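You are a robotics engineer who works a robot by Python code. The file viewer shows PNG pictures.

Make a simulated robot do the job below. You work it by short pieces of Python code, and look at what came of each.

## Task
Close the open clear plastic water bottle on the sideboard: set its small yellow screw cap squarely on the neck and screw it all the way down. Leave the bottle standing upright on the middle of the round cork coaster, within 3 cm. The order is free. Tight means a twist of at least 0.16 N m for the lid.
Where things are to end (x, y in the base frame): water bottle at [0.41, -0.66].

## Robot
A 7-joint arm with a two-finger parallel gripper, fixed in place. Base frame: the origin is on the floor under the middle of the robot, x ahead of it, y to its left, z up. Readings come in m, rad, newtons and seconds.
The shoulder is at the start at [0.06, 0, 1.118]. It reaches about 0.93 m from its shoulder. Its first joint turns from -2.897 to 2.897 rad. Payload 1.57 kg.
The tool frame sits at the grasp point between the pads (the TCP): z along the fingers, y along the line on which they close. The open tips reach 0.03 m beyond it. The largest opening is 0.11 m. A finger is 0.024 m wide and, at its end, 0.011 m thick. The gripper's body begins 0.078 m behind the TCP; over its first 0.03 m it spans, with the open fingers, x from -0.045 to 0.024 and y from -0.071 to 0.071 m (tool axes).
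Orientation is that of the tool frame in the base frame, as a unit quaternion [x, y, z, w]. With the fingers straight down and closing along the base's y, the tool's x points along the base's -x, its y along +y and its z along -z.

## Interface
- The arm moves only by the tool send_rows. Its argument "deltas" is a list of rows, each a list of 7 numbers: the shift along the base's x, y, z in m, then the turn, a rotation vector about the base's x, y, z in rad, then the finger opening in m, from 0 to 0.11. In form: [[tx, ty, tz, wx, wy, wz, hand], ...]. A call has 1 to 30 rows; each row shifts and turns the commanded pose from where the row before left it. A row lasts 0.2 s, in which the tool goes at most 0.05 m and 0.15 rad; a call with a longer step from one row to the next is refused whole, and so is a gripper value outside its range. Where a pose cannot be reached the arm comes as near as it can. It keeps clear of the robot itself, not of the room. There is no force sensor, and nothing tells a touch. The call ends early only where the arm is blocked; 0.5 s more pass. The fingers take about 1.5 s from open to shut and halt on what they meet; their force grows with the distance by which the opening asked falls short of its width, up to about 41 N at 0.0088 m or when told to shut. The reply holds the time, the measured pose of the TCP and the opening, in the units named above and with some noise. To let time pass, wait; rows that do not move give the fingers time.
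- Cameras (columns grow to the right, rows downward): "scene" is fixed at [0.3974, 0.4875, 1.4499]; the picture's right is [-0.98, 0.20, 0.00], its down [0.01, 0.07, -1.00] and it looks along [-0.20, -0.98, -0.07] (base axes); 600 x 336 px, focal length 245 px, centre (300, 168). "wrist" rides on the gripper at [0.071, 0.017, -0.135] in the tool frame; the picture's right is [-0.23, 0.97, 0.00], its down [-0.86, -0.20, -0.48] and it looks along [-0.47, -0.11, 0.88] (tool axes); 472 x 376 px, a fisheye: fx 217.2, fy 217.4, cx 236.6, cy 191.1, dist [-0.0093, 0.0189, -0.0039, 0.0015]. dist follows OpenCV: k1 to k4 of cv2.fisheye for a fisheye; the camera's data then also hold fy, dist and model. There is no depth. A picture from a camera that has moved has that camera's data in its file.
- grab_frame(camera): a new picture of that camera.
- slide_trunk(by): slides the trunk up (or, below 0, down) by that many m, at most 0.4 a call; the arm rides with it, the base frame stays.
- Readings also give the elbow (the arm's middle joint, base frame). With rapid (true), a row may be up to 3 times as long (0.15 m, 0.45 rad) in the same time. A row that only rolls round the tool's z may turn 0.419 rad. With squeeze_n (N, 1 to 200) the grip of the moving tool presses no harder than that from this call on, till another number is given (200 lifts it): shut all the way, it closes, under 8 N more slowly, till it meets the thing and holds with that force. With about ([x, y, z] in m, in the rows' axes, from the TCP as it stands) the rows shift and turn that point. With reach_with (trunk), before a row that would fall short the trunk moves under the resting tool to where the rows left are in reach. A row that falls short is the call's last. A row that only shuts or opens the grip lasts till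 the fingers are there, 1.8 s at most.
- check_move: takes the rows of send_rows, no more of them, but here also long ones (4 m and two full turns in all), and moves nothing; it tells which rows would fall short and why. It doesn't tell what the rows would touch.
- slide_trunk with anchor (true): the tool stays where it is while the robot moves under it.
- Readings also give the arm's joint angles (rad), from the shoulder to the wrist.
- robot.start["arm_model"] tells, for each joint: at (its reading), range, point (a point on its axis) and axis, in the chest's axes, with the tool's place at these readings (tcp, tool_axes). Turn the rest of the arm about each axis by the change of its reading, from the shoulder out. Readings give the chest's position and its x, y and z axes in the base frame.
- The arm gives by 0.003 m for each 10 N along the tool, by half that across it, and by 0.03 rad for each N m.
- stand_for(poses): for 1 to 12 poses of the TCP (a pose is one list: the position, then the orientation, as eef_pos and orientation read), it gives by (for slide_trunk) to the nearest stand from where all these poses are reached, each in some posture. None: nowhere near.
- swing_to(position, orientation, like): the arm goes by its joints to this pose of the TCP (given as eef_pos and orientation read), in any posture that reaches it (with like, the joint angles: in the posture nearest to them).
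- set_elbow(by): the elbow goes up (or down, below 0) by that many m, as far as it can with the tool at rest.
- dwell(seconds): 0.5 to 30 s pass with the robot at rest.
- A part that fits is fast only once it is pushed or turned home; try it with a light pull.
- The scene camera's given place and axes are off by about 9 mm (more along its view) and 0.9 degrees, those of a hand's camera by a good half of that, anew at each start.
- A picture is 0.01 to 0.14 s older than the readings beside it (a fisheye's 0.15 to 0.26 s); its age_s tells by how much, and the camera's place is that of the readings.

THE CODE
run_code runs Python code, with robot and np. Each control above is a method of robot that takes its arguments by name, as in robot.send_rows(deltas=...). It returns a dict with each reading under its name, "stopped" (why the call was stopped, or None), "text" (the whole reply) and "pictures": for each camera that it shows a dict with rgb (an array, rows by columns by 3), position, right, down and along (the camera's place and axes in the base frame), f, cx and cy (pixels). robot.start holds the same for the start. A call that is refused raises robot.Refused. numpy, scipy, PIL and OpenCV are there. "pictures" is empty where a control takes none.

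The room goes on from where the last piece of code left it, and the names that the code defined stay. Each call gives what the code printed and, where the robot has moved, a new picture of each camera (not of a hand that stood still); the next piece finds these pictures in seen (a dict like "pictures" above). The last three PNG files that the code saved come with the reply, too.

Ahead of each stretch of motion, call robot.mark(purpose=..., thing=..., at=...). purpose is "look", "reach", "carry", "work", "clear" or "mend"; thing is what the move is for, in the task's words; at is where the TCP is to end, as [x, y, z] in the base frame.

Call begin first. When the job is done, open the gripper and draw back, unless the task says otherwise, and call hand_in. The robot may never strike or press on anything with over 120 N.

Request:
begin()

```text
The code runs in /workdir/runs/start0.
time_s: 0.0
eef_pos: [0.1334, -0.3536, 1.2294]
orientation: [0.001, 1.0, 0.0, 0.0]
opening: 0.1102
joint angles: [1.388, -0.098, -0.099, 1.765, -0.098, 1.574, -1.288]
elbow: [0.0604, 0.0118, 1.4329]
trunk travel left (down, up): [-0.525, 0.065]
chest position: [0.0006, 0.0008, 1.1176]
chest axes: [[1.0, -0.0002, 0.0], [0.0002, 1.0, 0.0], [0.0, 0.0, 1.0]]
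at 0 s; pictures: scene, wrist
```

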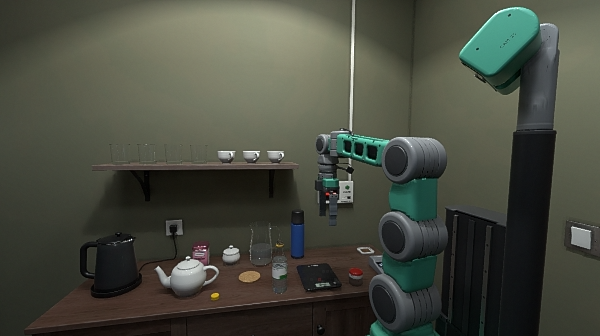

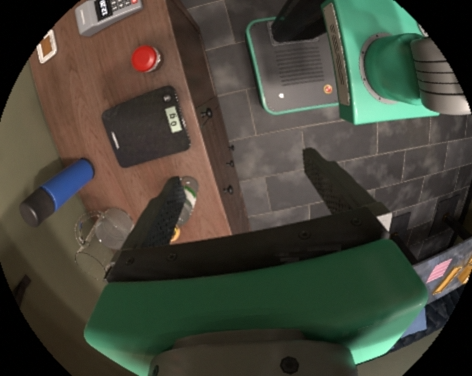

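```python
from PIL import Image
import cv2, os
S=robot.start
print(S.keys())
for k,v in S.items():
    if k not in('pictures',): print(k,v)
for c,p in S['pictures'].items():
    print(c,{k:v for k,v in p.items() if k!='rgb'})
def crop(rgb,box,scale,name):
    im=Image.fromarray(rgb).crop(box)
    im=im.resize((im.width*scale,im.height*scale),Image.BICUBIC); im.save(name)
crop(S['pictures']['scene']['rgb'],(150,200,390,336),5,'a.png')
crop(S['pictures']['wrist']['rgb'],(0,0,300,300),4,'b.png')
```

```text
dict_keys(['stopped', 'text', 'time_s', 'eef_pos', 'orientation', 'opening', 'joint angles', 'elbow', 'trunk travel left (down, up)', 'chest position', 'chest axes', 'pictures', 'arm_model'])
stopped None
text time_s: 0.0
eef_pos: [0.1334, -0.3536, 1.2294]
orientation: [0.001, 1.0, 0.0, 0.0]
opening: 0.1102
joint angles: [1.388, -0.098, -0.099, 1.765, -0.098, 1.574, -1.288]
elbow: [0.0604, 0.0118, 1.4329]
trunk travel left (down, up): [-0.525, 0.065]
chest position: [0.0006, 0.0008, 1.1176]
chest axes: [[1.0, -0.0002, 0.0], [0.0002, 1.0, 0.0], [0.0, 0.0, 1.0]]
time_s 0.0
eef_pos [0.1334, -0.3536, 1.2294]
orientation [0.001, 1.0, 0.0, 0.0]
opening 0.1102
joint angles [1.388, -0.098, -0.099, 1.765, -0.098, 1.574, -1.288]
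elbow [0.0604, 0.0118, 1.4329]
trunk travel left (down, up) [-0.525, 0.065]
chest position [0.0006, 0.0008, 1.1176]
chest axes [[1.0, -0.0002, 0.0], [0.0002, 1.0, 0.0], [0.0, 0.0, 1.0]]
arm_model {'at': [1.38684, -0.09861, -0.09948, 1.7654, -0.09756, 1.57429, -1.28893], 'range': [[-2.86234, 2.86234], [-1.46608, 2.05949], [-0.45379, 1.65806], [0.03491, 2.56563], [-1.46608, 1.46608], [-2.00713, 2.00713], [-3.00197, 3.00197]], 'point': [[0.06, 0.0, -0.164], [0.06, 0.0, 0.0001], [0.0572, 0.0151, 0.1557], [0.0583, 0.0096, 0.3164], [0.1118, -0.2782, 0.3544], [0.1333, -0.3524, 0.3547], [0.1333, -0.3524, 0.2847]], 'axis': [[0.0, 0.0, -1.0], [0.9831, 0.183, 0.0], [0.9831, 0.183, 0.0], [0.9831, 0.183, 0.0], [0.0006, -0.0033, -1.0], [0.9606, 0.2779, -0.0004], [-0.0004, -0.0001, -1.0]], 'slides': [False, False, False, False, False, False, False], 'tcp': [0.1332, -0.3525, 0.1117], 'tool_axes': [[-1.0, 0.0003, 0.0004], [0.0003, 1.0, -0.0001], [-0.0004, -0.0001, -1.0]]}
scene {'position': array([0.3974, 0.4875, 1.4499]), 'right': array([-0.9791,  0.2032,  0.    ]), 'down': array([ 0.0143,  0.0688, -0.9975]), 'along': array([-0.2027, -0.9767, -0.0702]), 'f': 245.3, 'cx': 300.0, 'cy': 168.0, 'age_s': 0.048}
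wrist {'position': array([ 0.0611, -0.3364,  1.3642]), 'right': array([ 2.294e-01,  9.733e-01, -7.000e-04]), 'down': array([ 0.8552, -0.2011,  0.4778]), 'along': array([ 0.4649, -0.1102, -0.8785]), 'f': 217.2, 'cx': 236.6, 'cy': 191.1, 'fy': 217.4, 'dist': array([-0.0093,  0.0189, -0.0039,  0.0015]), 'model': 'fisheye', 'age_s': 0.196}
at 0 s; pictures: a.png, b.png
```

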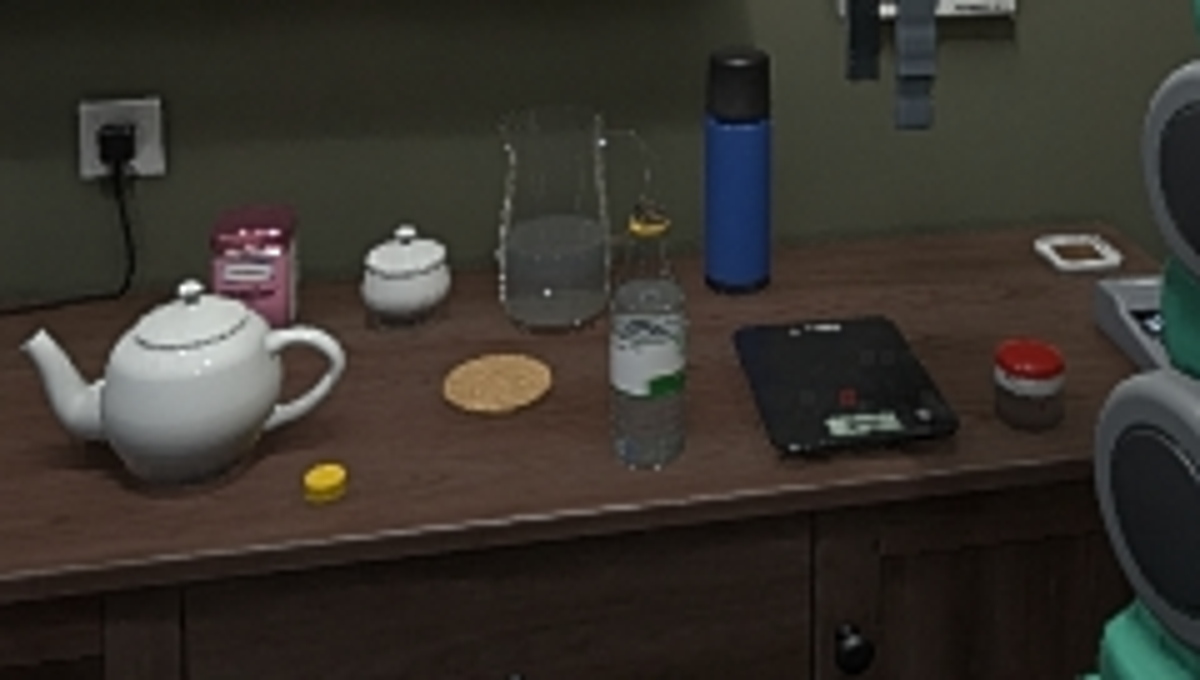

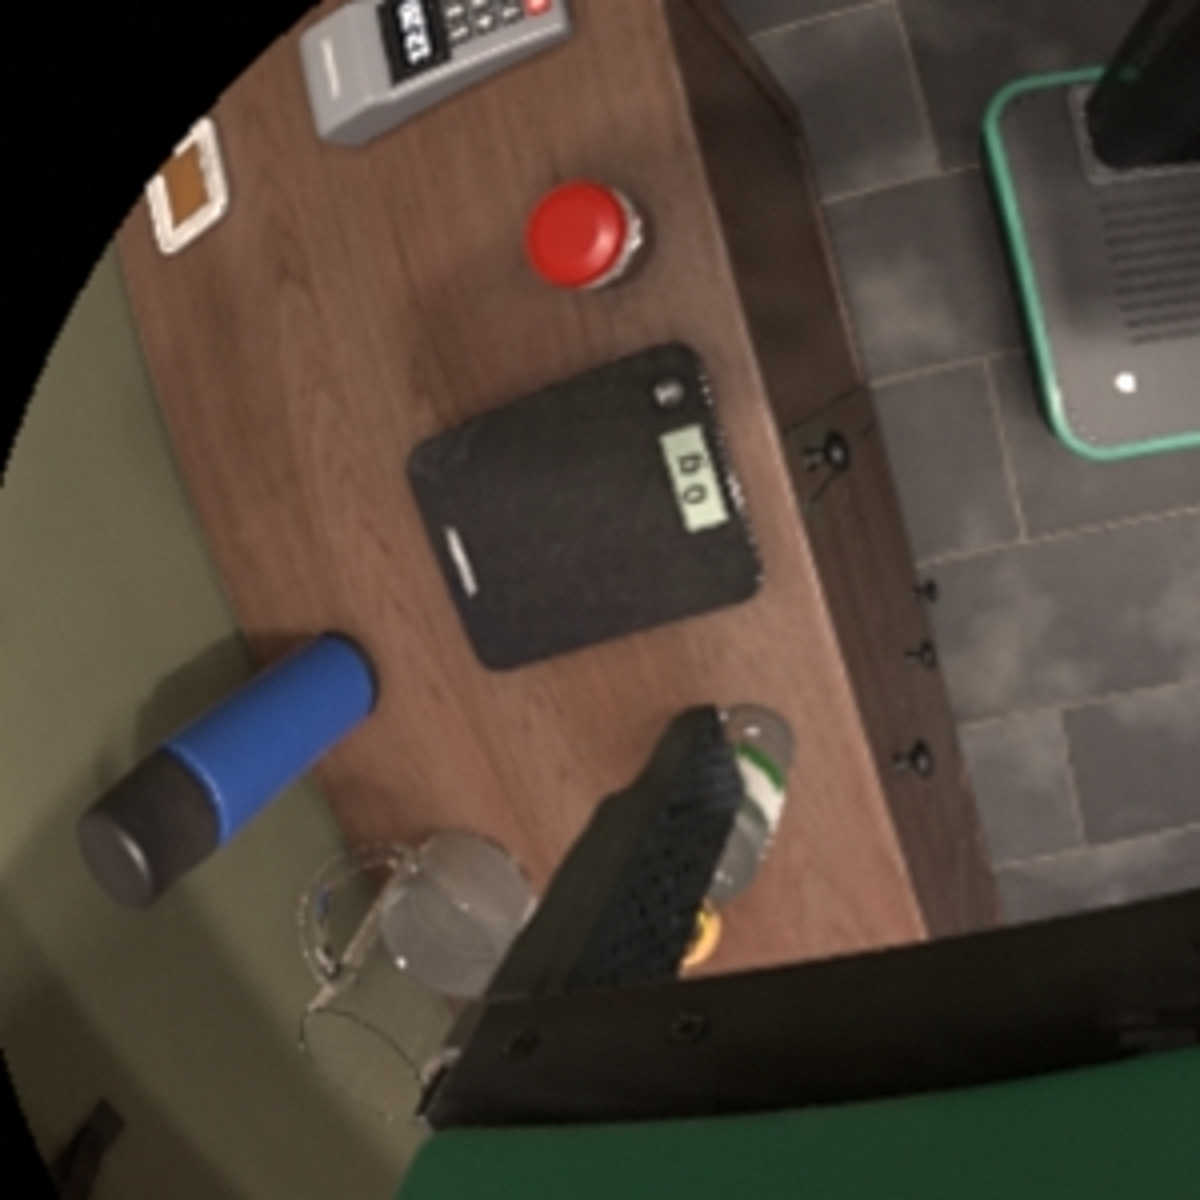

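```python
from scipy.spatial.transform import Rotation as Rot
def ray(p,u,v):
    if p.get('model')=='fisheye':
        K=np.array([[p['f'],0,p['cx']],[0,p['fy'],p['cy']],[0,0,1]])
        xd=(u-p['cx'])/p['f']; yd=(v-p['cy'])/p['fy']; td=np.hypot(xd,yd); k=p['dist']; t=td
        for _ in range(20):
            t=td/(1+k[0]*t**2+k[1]*t**4+k[2]*t**6+k[3]*t**8)
        d=np.array([xd/td*np.sin(t),yd/td*np.sin(t),np.cos(t)])
    else:
        d=np.array([(u-p['cx'])/p['f'],(v-p['cy'])/p['f'],1])
    w=d[0]*p['right']+d[1]*p['down']+d[2]*p['along']
    return np.array(p['position']),w/np.linalg.norm(w)
def proj(p,X):
    X=np.atleast_2d(X)-p['position']
    x=X@p['right'];y=X@p['down'];z=X@p['along']
    if p.get('model')=='fisheye':
        r=np.hypot(x,y);t=np.arctan2(r,z);k=p['dist']
        td=t*(1+k[0]*t**2+k[1]*t**4+k[2]*t**6+k[3]*t**8)
        return np.c_[p['cx']+p['f']*td*x/r,p['cy']+p['fy']*td*y/r]
    return np.c_[p['cx']+p['f']*x/z,p['cy']+p['f']*y/z]
def tri(rays):
    A=np.zeros((3,3));b=np.zeros(3)
    for o,d in rays:
        M=np.eye(3)-np.outer(d,d);A+=M;b+=M@o
    X=np.linalg.solve(A,b)
    return X,[np.linalg.norm(np.cross(X-o,d)) for o,d in rays]
def onz(p,u,v,z):
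    o,d=ray(p,u,v);return o+d*(z-o[2])/d[2]
sc=S['pictures']['scene'];w0=S['pictures']['wrist']
def s5(x,y):return 150+x/5,200+y/5
def w4(x,y):return x/4,y/4
for n,a,b in [('redlid',(1029,355),(577,235)),('thermos top',(740,55),(115,858)),('display',(863,423),(694,479)),('logo',(822,327),(461,561)),('dish',(1078,250),(188,187)),('ring',(649,224),(690,935))]:
    print(n,tri([ray(sc,*s5(*a)),ray(w0,*w4(*b))]))
o,d=ray(sc,*s5(497,382));print('coaster',o+d*(-0.66-o[1])/d[1])
for z in (0.84,0.85,0.86,0.87):
    print(z,'cap',onz(sc,*s5(325,482),z+0.007),'bottle',onz(sc,*s5(649,448),z),'coaster',onz(sc,*s5(497,382),z+0.004))
# average several scene frames
fr=[robot.grab_frame(camera='scene')['pictures']['scene']['rgb'].astype(float) for _ in range(6)]
av=np.mean(fr,0); scav=av
g=(255*(av/255)**0.7).astype(np.uint8)
crop(g,(200,225,305,305),10,'a.png')
```

```text
redlid (array([-0.05556113, -0.50516659,  0.9125347 ]), [np.float64(0.00803091332117067), np.float64(0.00803091332117071)])
thermos top (array([ 0.14355651, -0.78746476,  1.12624013]), [np.float64(0.0003797706917218159), np.float64(0.0003797706917215815)])
display (array([ 0.09955933, -0.49386539,  0.87501276]), [np.float64(0.005524625685598082), np.float64(0.005524625685597964)])
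logo (array([ 0.0959246 , -0.65282033,  0.88735488]), [np.float64(0.00846549269854244), np.float64(0.008465492698542361)])
dish (array([-0.24697103, -0.79789483,  0.87276653]), [np.float64(0.011578158254829616), np.float64(0.011578158254829803)])
ring (array([ 0.27909217, -0.50986288,  1.06014291]), [np.float64(0.0034160189558362537), np.float64(0.003416018955836078)])
coaster [ 0.40388651 -0.66        0.85652955]
0.84 cap [ 0.54402768 -0.54163824  0.847     ] bottle [ 0.27320789 -0.5486509   0.84      ] coaster [ 0.40402348 -0.6842305   0.844     ]
0.85 cap [ 0.54159564 -0.52456844  0.857     ] bottle [ 0.27524416 -0.53166204  0.85      ] coaster [ 0.40391416 -0.66489182  0.854     ]
0.86 cap [ 0.5391636  -0.50749864  0.867     ] bottle [ 0.27728043 -0.51467317  0.86      ] coaster [ 0.40380484 -0.64555314  0.864     ]
0.87 cap [ 0.53673156 -0.49042884  0.877     ] bottle [ 0.2793167 -0.4976843  0.87     ] coaster [ 0.40369553 -0.62621446  0.874     ]
at 0 s; pictures: a.png
```

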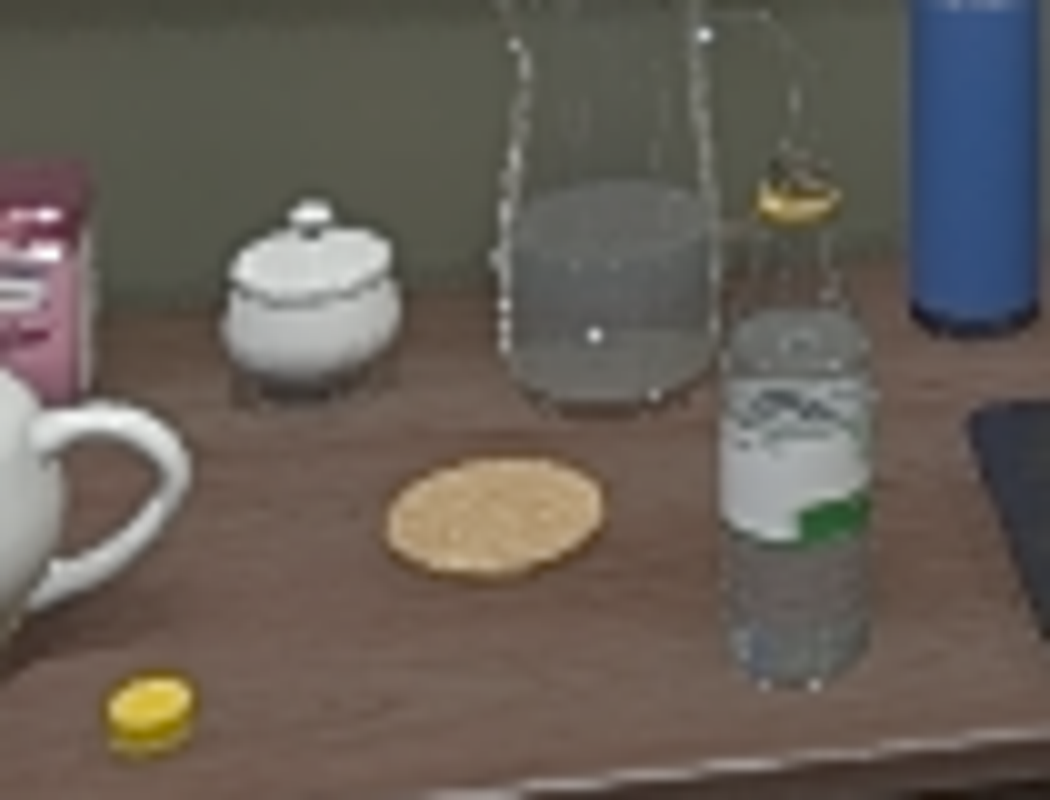

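```python
crop(g,(220,120,380,230),7,'a.png')
crop(g,(70,130,230,240),7,'b.png')
gw=(255*(w0['rgb']/255)**0.55).astype(np.uint8)
crop(gw,(0,180,200,376),5,'c.png')
```

```text
at 0 s; pictures: a.png, b.png, c.png
```

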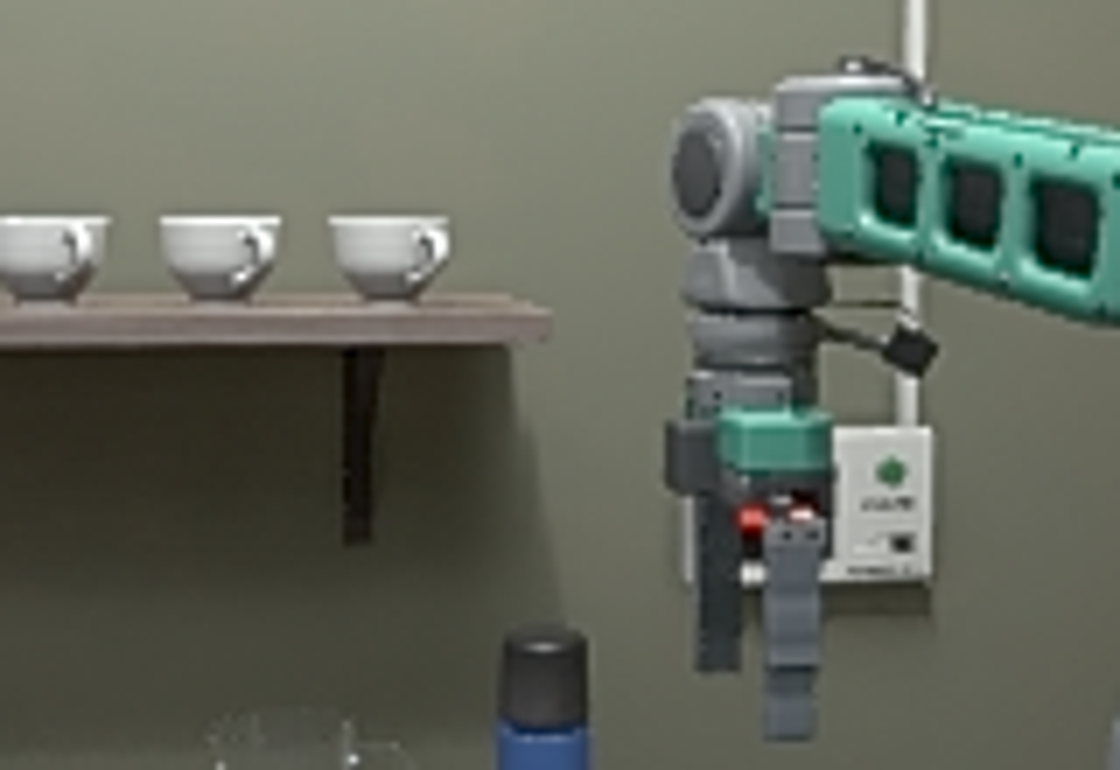

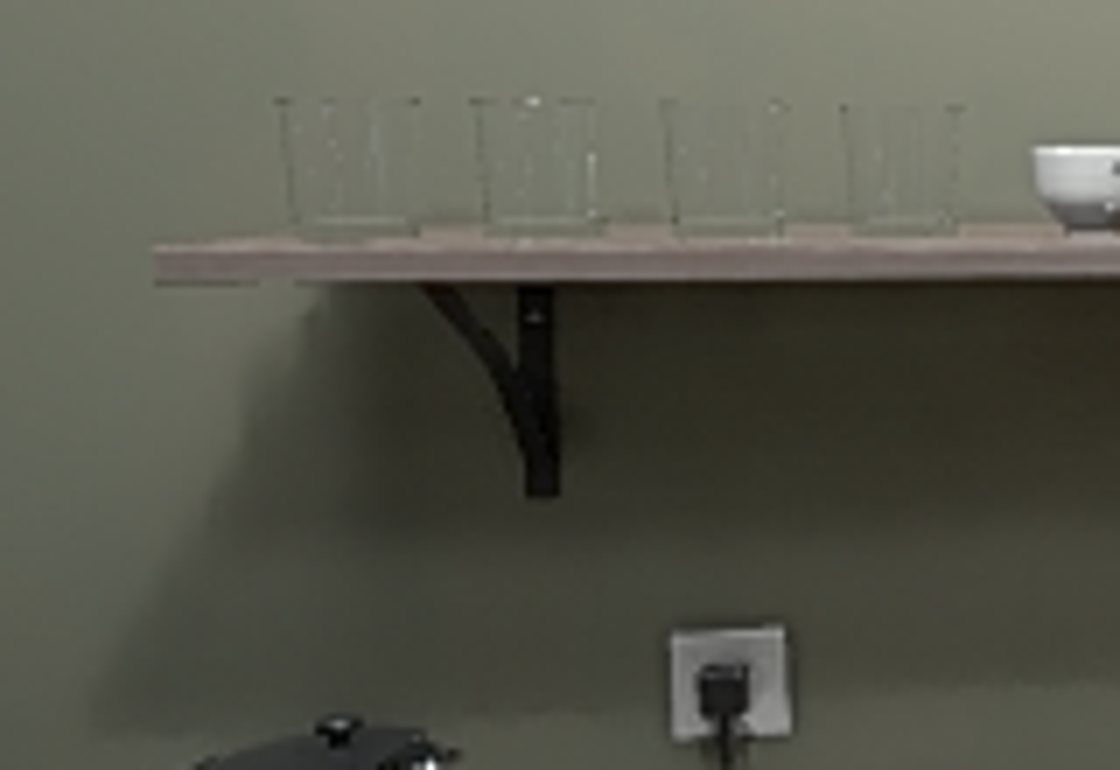

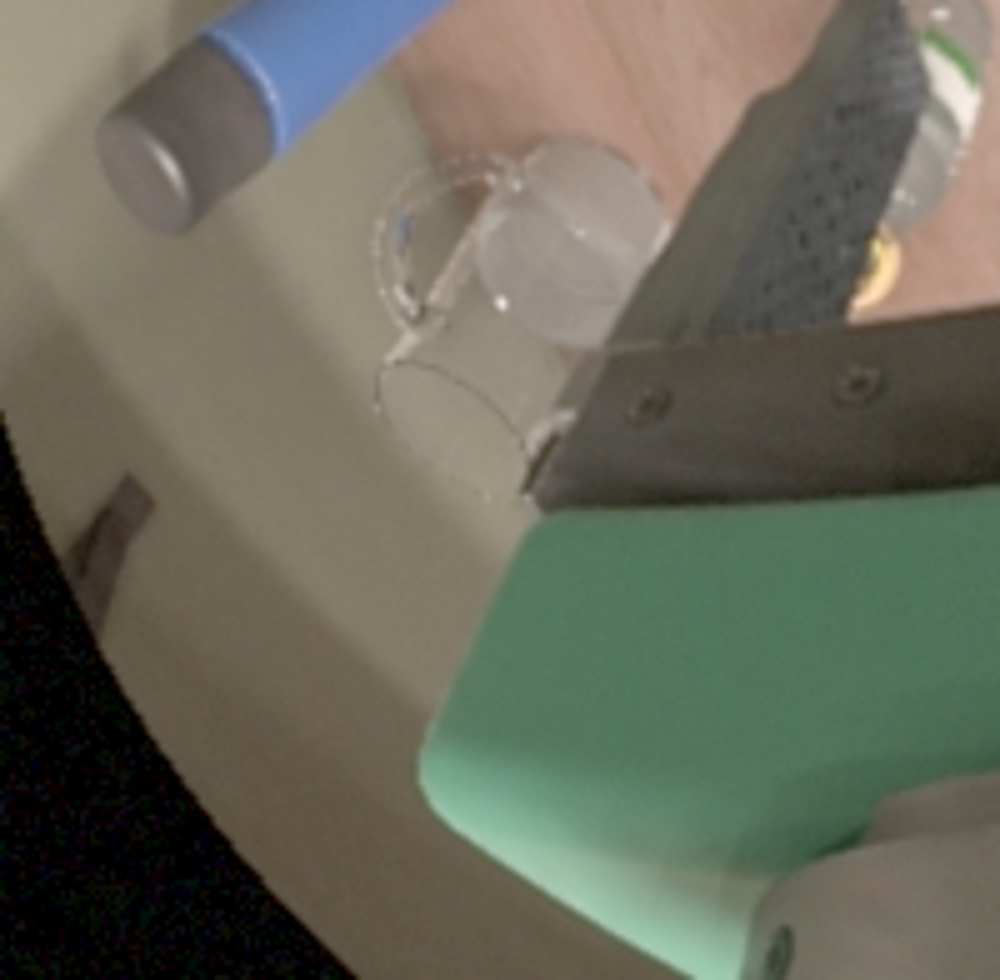

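```python
def ony(p,u,v,y):
    o,d=ray(p,u,v);return o+d*(y-o[1])/d[1]
print('bracket',tri([ray(sc,220+357/7,120+545/7),ray(w0,142/5,180+488/5)]))
for uv in [(30,60),(60,157),(88,210)]: print('back edge w',onz(w0,*uv,0.857))
for uv in [(165,0),(195,100),(231,233)]: print('front edge w',onz(w0,*uv,0.857))
for uv in [(150+1100/5,200+228/5),(150+330/5,200+283/5),(150,200+302/5)]: print('back edge s',onz(sc,*uv,0.857))
for uv in [(150,200+580/5),(150+1090/5,200+460/5)]: print('front edge s',onz(sc,*uv,0.857))
for yw in (-0.88,-0.91):
    print('Lback',ony(sc,70+335/7,130+285/7,yw),'Rback',ony(sc,220+512/7,120+345/7,yw))
for yf in (-0.66,-0.70,-0.74):
    print(yf,'Lfront',ony(sc,70+154/7,130+245/7,yf),ony(sc,70+154/7,130+285/7,yf),'Rfront',ony(sc,220+551/7,120+312/7,yf))
print('wrist top', ony(sc,220+720/7,120+98/7,-0.3536), ony(sc,220+672/7,120+165/7,-0.3536),ony(sc,220+937/7,120+350/7,-0.336))
print('teapot handle',ony(sc,*s5(343,360),-0.62),'teapot base',onz(sc,*s5(190,455),0.857),'knob',ony(sc,*s5(190,285),-0.59))
print('pitcher',onz(sc,*s5(555,308),0.857),'sugar',onz(sc,*s5(405,310),0.857))
```

```text
bracket (array([ 0.27718036, -0.90418531,  1.17878561]), [np.float64(0.002447568475151654), np.float64(0.0024475684751513673)])
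back edge w [-0.24880654 -0.90159779  0.857     ]
back edge w [ 0.08407104 -0.91166041  0.857     ]
back edge w [ 0.28527038 -0.90471541  0.857     ]
front edge w [-0.18777593 -0.44508353  0.857     ]
front edge w [ 0.07542357 -0.43854565  0.857     ]
front edge w [ 0.46540634 -0.44937335  0.857     ]
back edge s [-0.33662629 -0.89109301  0.857     ]
back edge s [ 0.58711414 -0.91929588  0.857     ]
back edge s [ 0.9310851  -0.94182128  0.857     ]
front edge s [ 0.75439541 -0.44719243  0.857     ]
front edge s [-0.08449319 -0.42655151  0.857     ]
Lback [ 1.03389256 -0.88        1.35131088] Rback [ 0.15335045 -0.88        1.34486321]
Lback [ 1.04785584 -0.91        1.34914805] Rback [ 0.14799653 -0.91        1.34255893]
-0.66 Lfront [ 1.02346607 -0.66        1.39201754] [ 1.02467283 -0.66        1.36871488] Rfront [ 0.16552852 -0.66        1.3839409 ]
-0.7 Lfront [ 1.04528972 -0.7         1.38999985] [ 1.04653855 -0.7         1.36588489] Rfront [ 0.15744585 -0.7         1.38164168]
-0.74 Lfront [ 1.06711337 -0.74        1.38798216] [ 1.06840427 -0.74        1.36305491] Rfront [ 0.14936319 -0.74        1.37934245]
wrist top [ 0.14009244 -0.3536      1.50907972] [ 0.16509605 -0.3536      1.47515781] [ 0.02827079 -0.336       1.38065105]
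teapot handle [ 0.53736064 -0.62        0.91182963] teapot base [ 0.65884496 -0.58835591  0.857     ] knob [ 0.65480929 -0.59        1.0041405 ]
pitcher [ 0.3427191  -0.80497921  0.857     ] sugar [ 0.49986152 -0.83275144  0.857     ]
at 0 s; pictures: none, as the robot has not moved
```

```python
def avgframe(cam,n=4):
    rs=[robot.grab_frame(camera=cam) for _ in range(n)]
    p=dict(rs[-1]['pictures'][cam]); p['rgb']=np.mean([r['pictures'][cam]['rgb'].astype(float) for r in rs],0)
    for k in('position','right','down','along'): p[k]=np.mean([r['pictures'][cam][k] for r in rs],0)
    return p,rs
w0,rs=avgframe('wrist',6)
print(rs[0].keys()); print(rs[0]['text'])
def show(p,box,scale,name,pts=(),gam=0.7,lines=()):
    g=(255*(np.clip(p['rgb'],0,255)/255)**gam).astype(np.uint8)
    im=np.array(Image.fromarray(g).crop(box).resize(((box[2]-box[0])*scale,(box[3]-box[1])*scale),Image.BICUBIC))
    f=lambda q:(int(round((q[0]-box[0]+0.5)*scale)),int(round((q[1]-box[1]+0.5)*scale)))
    for q in pts: cv2.circle(im,f(q),2,(255,0,0),-1)
    for L in lines:
        for a,b in zip(L[:-1],L[1:]): cv2.line(im,f(a),f(b),(0,255,255),1)
    Image.fromarray(im).save(name)
R0=Rot.from_quat(S['orientation']);P0=np.array(S['eef_pos'])
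pts=[P0+R0.apply([x,y,z]) for x in(-0.012,0.012) for y in(-0.066,-0.055,0.055,0.066) for z in (0.03,0,-0.03)]
show(w0,(100,130,260,290),7,'a.png',proj(w0,pts),0.5)
show(w0,(270,110,430,270),7,'b.png',proj(w0,pts),0.5)
print(robot.check_move(deltas=[[0.407,-0.16,-0.25,0,0,1.65,0.06],[0,0,-0.09,0,0,0,0.06],[0,0,0.25,0,0,0,0.03],[-0.263,0,0,0,0,0,0.03],[0,0,-0.04,0,0,0,0.03],[0,0,0,0,0,-2.8,0.03],[0,0,0,0,0,-2.8,0.03]])['text'])
```

```text
dict_keys(['stopped', 'text', 'taken', 'pictures'])
taken
would fall short: row 1, 2, 3, 4 (row 1: the arm is stretched; short by 0.028 m and 0.087 rad; another posture of the arm reaches the last pose; with reach_with the robot looks for a place from which the rows are in reach)
at 0 s; pictures: scene, wrist, a.png, b.png
```

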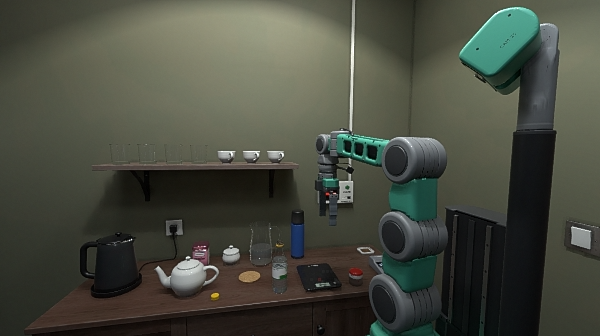

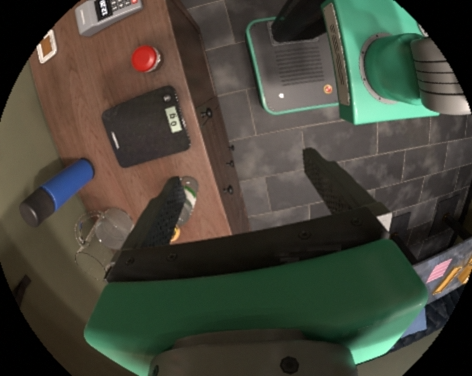

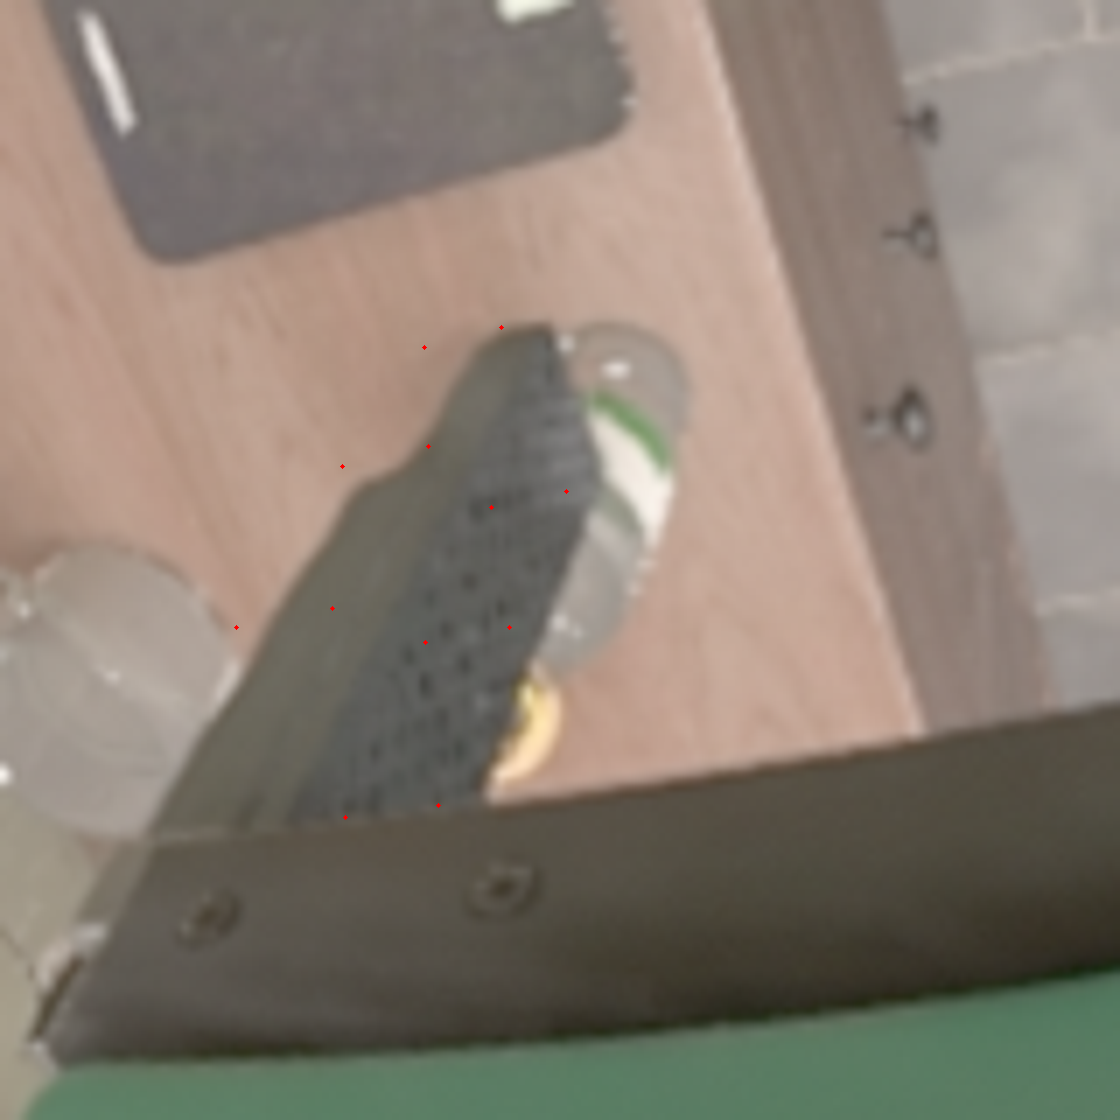

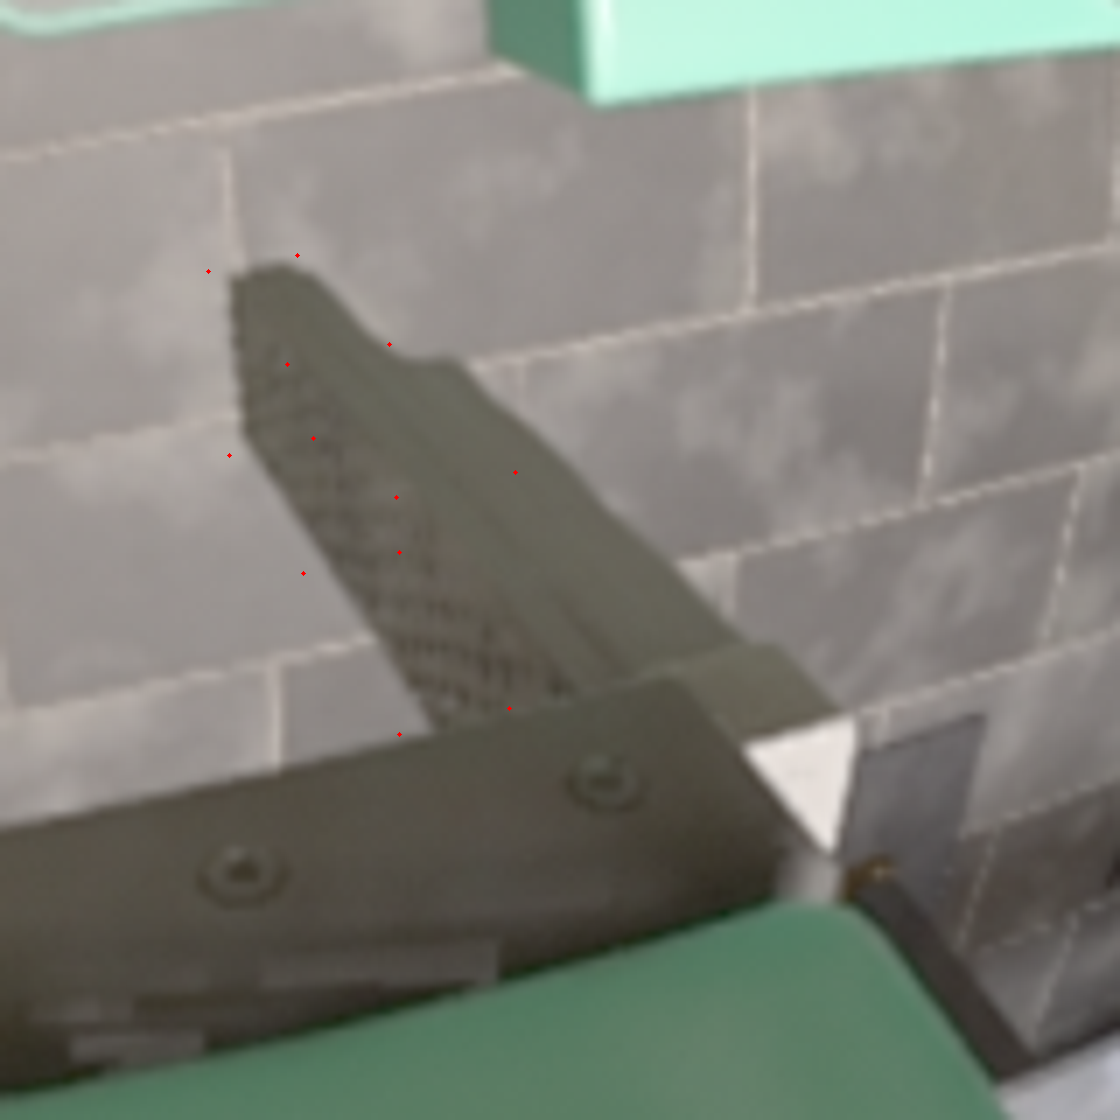

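```python
def Rtool(az,lean=0.0):
    # az: direction (deg) of tool x in the base plane; lean (deg): fingers tip toward az
    Rd=Rot.from_quat([0,1,0,0])
    return Rot.from_euler('z',az-180,degrees=True)*Rd*Rot.from_euler('y',lean,degrees=True)
print(Rtool(-60,10).apply([0,0,1]),Rtool(-60,10).apply([1,0,0]))
cur={'p':P0.copy(),'R':R0}
def delta(p0,R0_,p1,R1_,h): return list(np.array(p1)-p0)+list((R1_*R0_.inv()).as_rotvec())+[h]
for r in (0.69,0.704,0.72):
  for lean in (0,3,5,7,9,12):
    R=Rtool(-62,lean); tip=np.array([0.06+r*np.cos(np.radians(-47)),r*np.sin(np.radians(-47)),0.863]); p=tip-R.apply([0,0,0.027])
    t=robot.check_move(deltas=[delta(P0,R0,p,R,0.06)])['text']
    print(r,lean,t[:150])
for lean in (15,20,25,30,35):
    R=Rtool(-55,lean); p=np.array([0.41,-0.66,1.09])-R.apply([0,0,0.015])
    print(lean,robot.stand_for(poses=[list(p)+list(R.as_quat())])['text'])
```

```text
[ 0.08682409 -0.15038373 -0.98480775] [ 0.49240388 -0.85286853  0.17364818]
0.69 0 every row is in reach
0.69 3 every row is in reach
0.69 5 every row is in reach
0.69 7 every row is in reach
0.69 9 every row is in reach
0.69 12 every row is in reach
0.704 0 would fall short: row 1 (row 1: the arm is stretched; short by 0.018 m and 0.07 rad; no clear posture reaches the last pose from here; it does with th
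0.704 3 every row is in reach
0.704 5 every row is in reach
0.704 7 every row is in reach
0.704 9 every row is in reach
0.704 12 every row is in reach
0.72 0 would fall short: row 1 (row 1: the arm is stretched; short by 0.04 m and 0.14 rad; no clear posture reaches the last pose from here; it does with the
0.72 3 would fall short: row 1 (row 1: the arm is stretched; short by 0.021 m and 0.07 rad; no clear posture reaches the last pose from here; it does with th
0.72 5 would fall short: row 1 (row 1: the arm is stretched; short by 0.009 m and 0.035 rad; no clear posture reaches the last pose from here; it does with t
0.72 7 every row is in reach
0.72 9 every row is in reach
0.72 12 every row is in reach
15 by: None
20 by: None
25 by: None
30 by: None
35 by: None
at 0 s; pictures: scene, wrist
```

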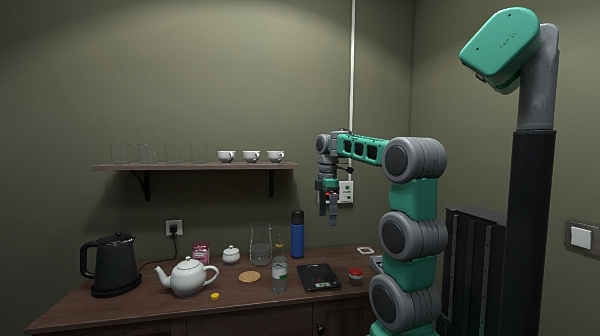

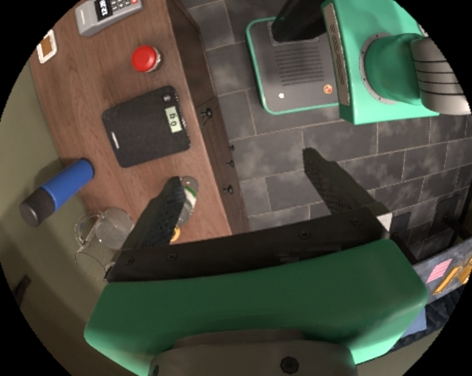

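```python
from scipy.optimize import least_squares
AM=S['arm_model']; q_at=np.array(AM['at']); rng=np.array(AM['range'])
def fk(q,cz=1.1176):
    R=np.eye(3);t=np.zeros(3);pts=[]
    for i in range(7):
        a=np.array(AM['axis'][i]);p=np.array(AM['point'][i]);pts.append(R@p+t)
        Ri=Rot.from_rotvec(a/np.linalg.norm(a)*(q[i]-q_at[i])).as_matrix()
        t=R@(p-Ri@p)+t;R=R@Ri
    off=np.array([0.0006,0.0008,cz])
    return R@np.array(AM['tcp'])+t+off,Rot.from_matrix(R@np.array(AM['tool_axes']).T),np.array(pts)+off
def ik(p,R,q0,cz=1.1176,w=1e-3):
    def f(q):
        a,b,_=fk(q,cz);return np.r_[a-p,0.2*(b*R.inv()).as_rotvec(),w*(q-q0)]
    r=least_squares(f,np.clip(q0,rng[:,0]+1e-4,rng[:,1]-1e-4),bounds=(rng[:,0],rng[:,1]))
    return r.x,np.linalg.norm(r.fun[:6])
np.set_printoptions(precision=4,suppress=True,linewidth=160)
for az in (-55,-40,-20,118):
  for lean in (20,25,30,35):
    R=Rtool(az,lean if az<90 else -lean); p=np.array([0.41,-0.66,1.09])-R.apply([0,0,0.015])
    q,e=ik(p,R,np.array([1.1,1.0,0.1,0.5,0,1.2,2.7 if az<90 else 0]))
    print(az,lean,q,round(e,4),robot.stand_for(poses=[list(p)+list(R.as_quat())])['text'])
for az in (-62,-65,-70):
    R=Rtool(az,6); p=np.array([0.54,-0.515,0.863])-R.apply([0,0,0.027])
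    print(az,ik(p,R,np.array([0.8,1.0,0.1,0.5,0,1.2,-2.7])))
```

```text
-55 20 [ 1.0815  1.2783 -0.2305  0.2877  0.022   1.4476  3.002 ] 0.0095 by: None
-55 25 [1.0812 0.9142 0.4193 0.0349 0.0197 1.342  3.002 ] 0.0114 by: None
-55 30 [1.0828 0.6694 0.7364 0.0349 0.01   1.1824 3.002 ] 0.0139 by: None
-55 35 [ 1.1061  0.8012 -0.2205  1.1869 -0.0538  0.7633  3.002 ] 0.0146 by: None
-40 20 [ 1.1483  1.1075 -0.2319  0.6137 -0.3069  1.2623  3.002 ] 0.0182 by: None
-40 25 [ 1.1725  1.012  -0.2312  0.7983 -0.3435  1.107   3.002 ] 0.0129 by: None
-40 30 [ 1.1982  0.9348 -0.23    0.9536 -0.3809  0.9557  3.002 ] 0.0083 by: None
-40 35 [ 1.2233  0.8753 -0.2263  1.0782 -0.4167  0.8147  3.002 ] 0.0038 by: 0.0
-20 20 [ 1.2279  1.1419 -0.2325  0.5707 -0.6909  1.2159  2.9872] 0.0331 by: None
-20 25 [ 1.2594  1.1125 -0.2323  0.6412 -0.7467  1.1154  3.002 ] 0.0264 by: None
-20 30 [ 1.2903  1.085  -0.232   0.7132 -0.791   1.0118  3.002 ] 0.0203 by: None
-20 35 [ 1.3214  1.0671 -0.2317  0.773  -0.837   0.9102  3.002 ] 0.0143 by: None
118 20 [ 1.0855  1.2536 -0.23    0.3327 -0.0068  1.4257  0.0036] 0.0027 by: None
118 25 [ 1.0853  0.8647  0.1175  0.5569 -0.0035  1.1662  0.0004] 0.0 by: None
118 30 [ 1.0853  0.6944  0.22    0.7303 -0.0029  0.9733 -0.0003] 0.0 by: 0.0
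118 35 [ 1.0854  0.5761  0.2863  0.8646 -0.0027  0.8038 -0.0006] 0.0 by: 0.0
-62 (array([ 0.801 ,  1.2227,  0.0915,  0.4732,  0.0924,  1.2523, -2.9497]), np.float64(9.027057927662389e-06))
-65 (array([ 0.7967,  1.2307,  0.0838,  0.4696,  0.112 ,  1.2568, -2.9121]), np.float64(9.786502022445407e-06))
-70 (array([ 0.7895,  1.248 ,  0.0674,  0.4616,  0.1462,  1.2664, -2.8509]), np.float64(1.1670245428519418e-05))
at 0 s; pictures: scene, wrist
```

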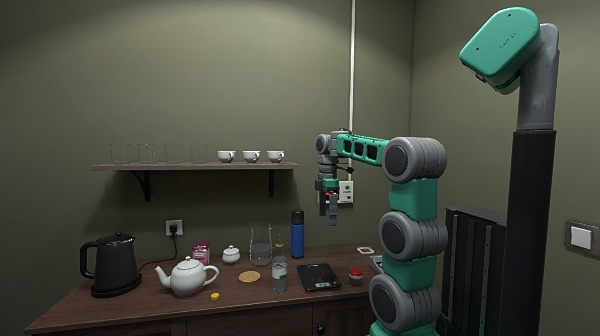

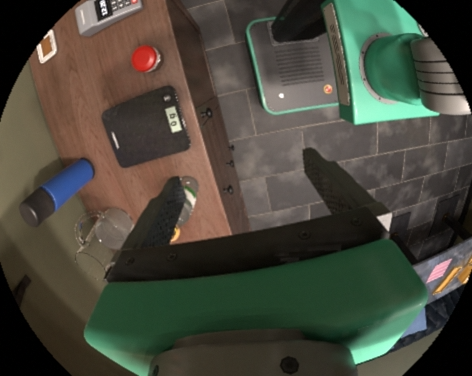

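```python
Rc0=np.array([w0['right'],w0['down'],w0['along']]).T
rr=rs[0]
camR=R0.inv().as_matrix()@Rc0; camT=R0.inv().apply(w0['position']-P0)
u,_,vt=np.linalg.svd(camR);camR=u@vt
print(camR,camT)
def mkcam(p,R,cR=None,cT=None,rgb=None):
    cR=camR if cR is None else cR; cT=camT if cT is None else cT
    M=R.as_matrix()@cR
    d={k:w0[k] for k in('f','fy','cx','cy','dist','model')}
    d.update(position=np.array(p)+R.apply(cT),right=M[:,0],down=M[:,1],along=M[:,2],rgb=w0['rgb'] if rgb is None else rgb);return d
things=np.array([[0.277,-0.515,1.07],[0.277,-0.515,0.857],[0.54,-0.515,0.865],[0.41,-0.66,0.86]])
for p,az,lean in [((0.33,-0.43,1.17),238,0),((0.35,-0.44,1.15),245,0),((0.32,-0.44,1.17),225,0),((0.515,-0.49,0.96),298,6),((0.48,-0.48,1.0),290,5)]:
    print(p,az,proj(mkcam(p,Rtool(az,lean)),things).round().tolist())
```

```text
[[-0.2274 -0.8555 -0.4651]
 [ 0.9738 -0.1994 -0.1093]
 [ 0.0007 -0.4778  0.8785]] [ 0.0723  0.0171 -0.1348]
(0.33, -0.43, 1.17) 238 [[214.0, 62.0], [225.0, 72.0], [146.0, 162.0], [132.0, 77.0]]
(0.35, -0.44, 1.15) 245 [[248.0, 53.0], [243.0, 68.0], [145.0, 152.0], [143.0, 60.0]]
(0.32, -0.44, 1.17) 225 [[197.0, 82.0], [216.0, 82.0], [161.0, 185.0], [129.0, 107.0]]
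(0.515, -0.49, 0.96) 298 [[519.0, 288.0], [399.0, 190.0], [222.0, 132.0], [362.0, 53.0]]
(0.48, -0.48, 1.0) 290 [[499.0, 218.0], [375.0, 148.0], [195.0, 118.0], [310.0, 27.0]]
at 0 s; pictures: none, as the robot has not moved
```

```python
cur={'p':P0.copy(),'R':R0,'h':0.11}
views=[dict(name='start',p=P0.copy(),R=R0,rgb=w0['rgb'],cam=w0)]
def rows_from(poses):
    rows=[];p=cur['p'];R=cur['R']
    for (p1,R1,h) in poses:
        rows.append([float(x) for x in delta(p,R,p1,R1,h)]);p=np.array(p1);R=R1
    return rows
def ease(n):
    # trapezoid speed profile
    v=np.minimum(np.minimum(np.arange(n)+1,n-np.arange(n)),2.5 if n>4 else 2).astype(float);return np.cumsum(v)/v.sum()
def line(p1,R1,h1,vmax=0.035,wmax=0.14,n=None):
    p0=cur['p'];Ra=cur['R'];rv=(R1*Ra.inv()).as_rotvec();d=np.array(p1)-p0
    if n is None:
        n=1
        while True:
            s=np.diff(np.r_[0,ease(n)]).max()
            if s*np.linalg.norm(d)<=vmax and s*np.linalg.norm(rv)<=wmax:break
            n+=1
    return [(p0+d*s,Rot.from_rotvec(rv*s)*Ra,cur['h']+(h1-cur['h'])*s) for s in ease(n)]
def go(poses,**kw):
    rows=rows_from(poses)
    r=robot.send_rows(deltas=rows,**kw)
    cur.update(p=np.array(poses[-1][0]),R=poses[-1][1],h=poses[-1][2])
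    Rm=Rot.from_quat(r['orientation'])
    print('stopped',r['stopped'],'t',r['time_s'],'pos',r['eef_pos'],'err mm',(np.array(r['eef_pos'])-cur['p'])*1000,'rot err',(Rm*cur['R'].inv()).as_rotvec(),'open',r['opening'],'q',r['joint angles'],'chest',r['chest position'])
    return r
def snap(name,r=None,n=5):
    c,_=avgframe('wrist',n)
    M=np.array([c['right'],c['down'],c['along']]).T
    R=Rot.from_matrix(M@camR.T);p=c['position']-R.apply(camT)
    v=dict(name=name,p=p,R=R,rgb=c['rgb'],cam=c,r=r);views.append(v);print(name,'pose from cam',p,R.as_quat());return v
robot.mark(purpose='reach',thing='yellow screw cap',at=[0.54,-0.515,0.89])
L=line([0.33,-0.43,1.16],Rtool(238),0.08)
print(len(L),robot.check_move(deltas=rows_from(L))['text'])
r=go(L)
v1=snap('mid',r)
show(v1['cam'],(60,0,330,230),4,'a.png',proj(v1['cam'],things))
```

```text
9 every row is in reach
stopped None t 2.7 pos [0.3292, -0.4295, 1.1584] err mm [-0.8  0.5 -1.6] rot err [ 0.0002 -0.0045  0.0044] open 0.0845 q [1.014, 0.34, -0.03, 1.365, -0.016, 1.466, -2.014] chest [0.0005, 0.0008, 1.1176]
mid pose from cam [ 0.3301 -0.4289  1.1597] [-0.4868  0.8735  0.0002  0.001 ]
at 3 s; pictures: scene, wrist, a.png
```

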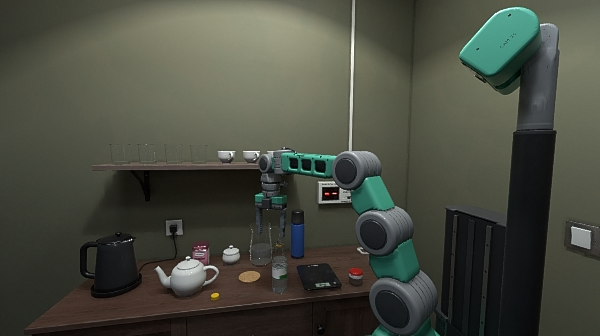

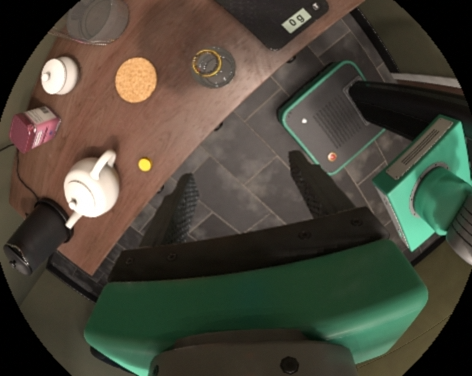

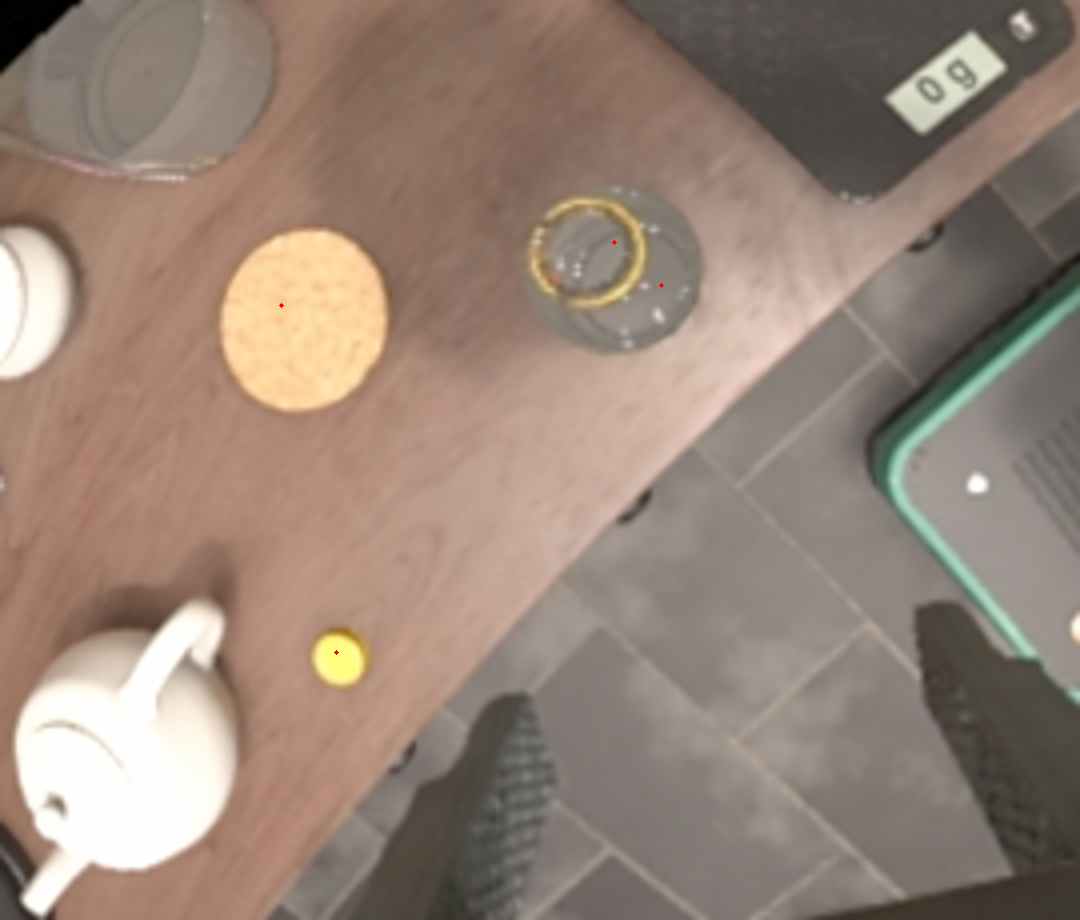

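```python
c1=v1['cam']
def m4(x,y):return 60+x/4-0.5,y/4-0.5
def w4(x,y):return x/4-0.5,y/4-0.5
print('display',tri([ray(c1,*m4(946,82)),ray(w0,*w4(694,479))]))
print('button',tri([ray(c1,*m4(1021,24)),ray(w0,*w4(668,391))]))
print('ring',tri([ray(c1,*m4(588,252)),ray(sc,279.3,244.3)]))
print('cap',tri([ray(c1,*m4(340,660)),ray(sc,214.6,295.0)]))
print('coaster',tri([ray(c1,*m4(304,319)),ray(sc,249.0,276.1)]))
for z in(0.85,0.86,0.87): print(z,onz(c1,*m4(340,660),z+0.013),onz(c1,*m4(304,319),z+0.004),onz(c1,*m4(588,252),z+0.2))
show(c1,(180,35,245,100),14,'a.png')
show(c1,(125,145,165,185),20,'b.png',gam=1.3)
```

```text
display (array([ 0.1041, -0.4984,  0.8688]), [np.float64(0.0010137222223227382), np.float64(0.0010137222223227697)])
button (array([ 0.0491, -0.4987,  0.8663]), [np.float64(0.0008897914631186651), np.float64(0.0008897914631187998)])
ring (array([ 0.2807, -0.5197,  1.0561]), [np.float64(0.003003253340836823), np.float64(0.0030032533408367586)])
cap (array([ 0.54  , -0.5103,  0.8706]), [np.float64(0.0011848459321666125), np.float64(0.0011848459321668326)])
coaster (array([ 0.4055, -0.6411,  0.8679]), [np.float64(5.059734310432434e-05), np.float64(5.059734310432803e-05)])
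0.85 [ 0.5433 -0.5105  0.863 ] [ 0.4097 -0.6463  0.854 ] [ 0.2838 -0.5211  1.05  ]
0.86 [ 0.5372 -0.5099  0.873 ] [ 0.4067 -0.6425  0.864 ] [ 0.2835 -0.5195  1.06  ]
0.87 [ 0.531  -0.5092  0.883 ] [ 0.4037 -0.6388  0.874 ] [ 0.2833 -0.5179  1.07  ]
at 3 s; pictures: a.png, b.png
```

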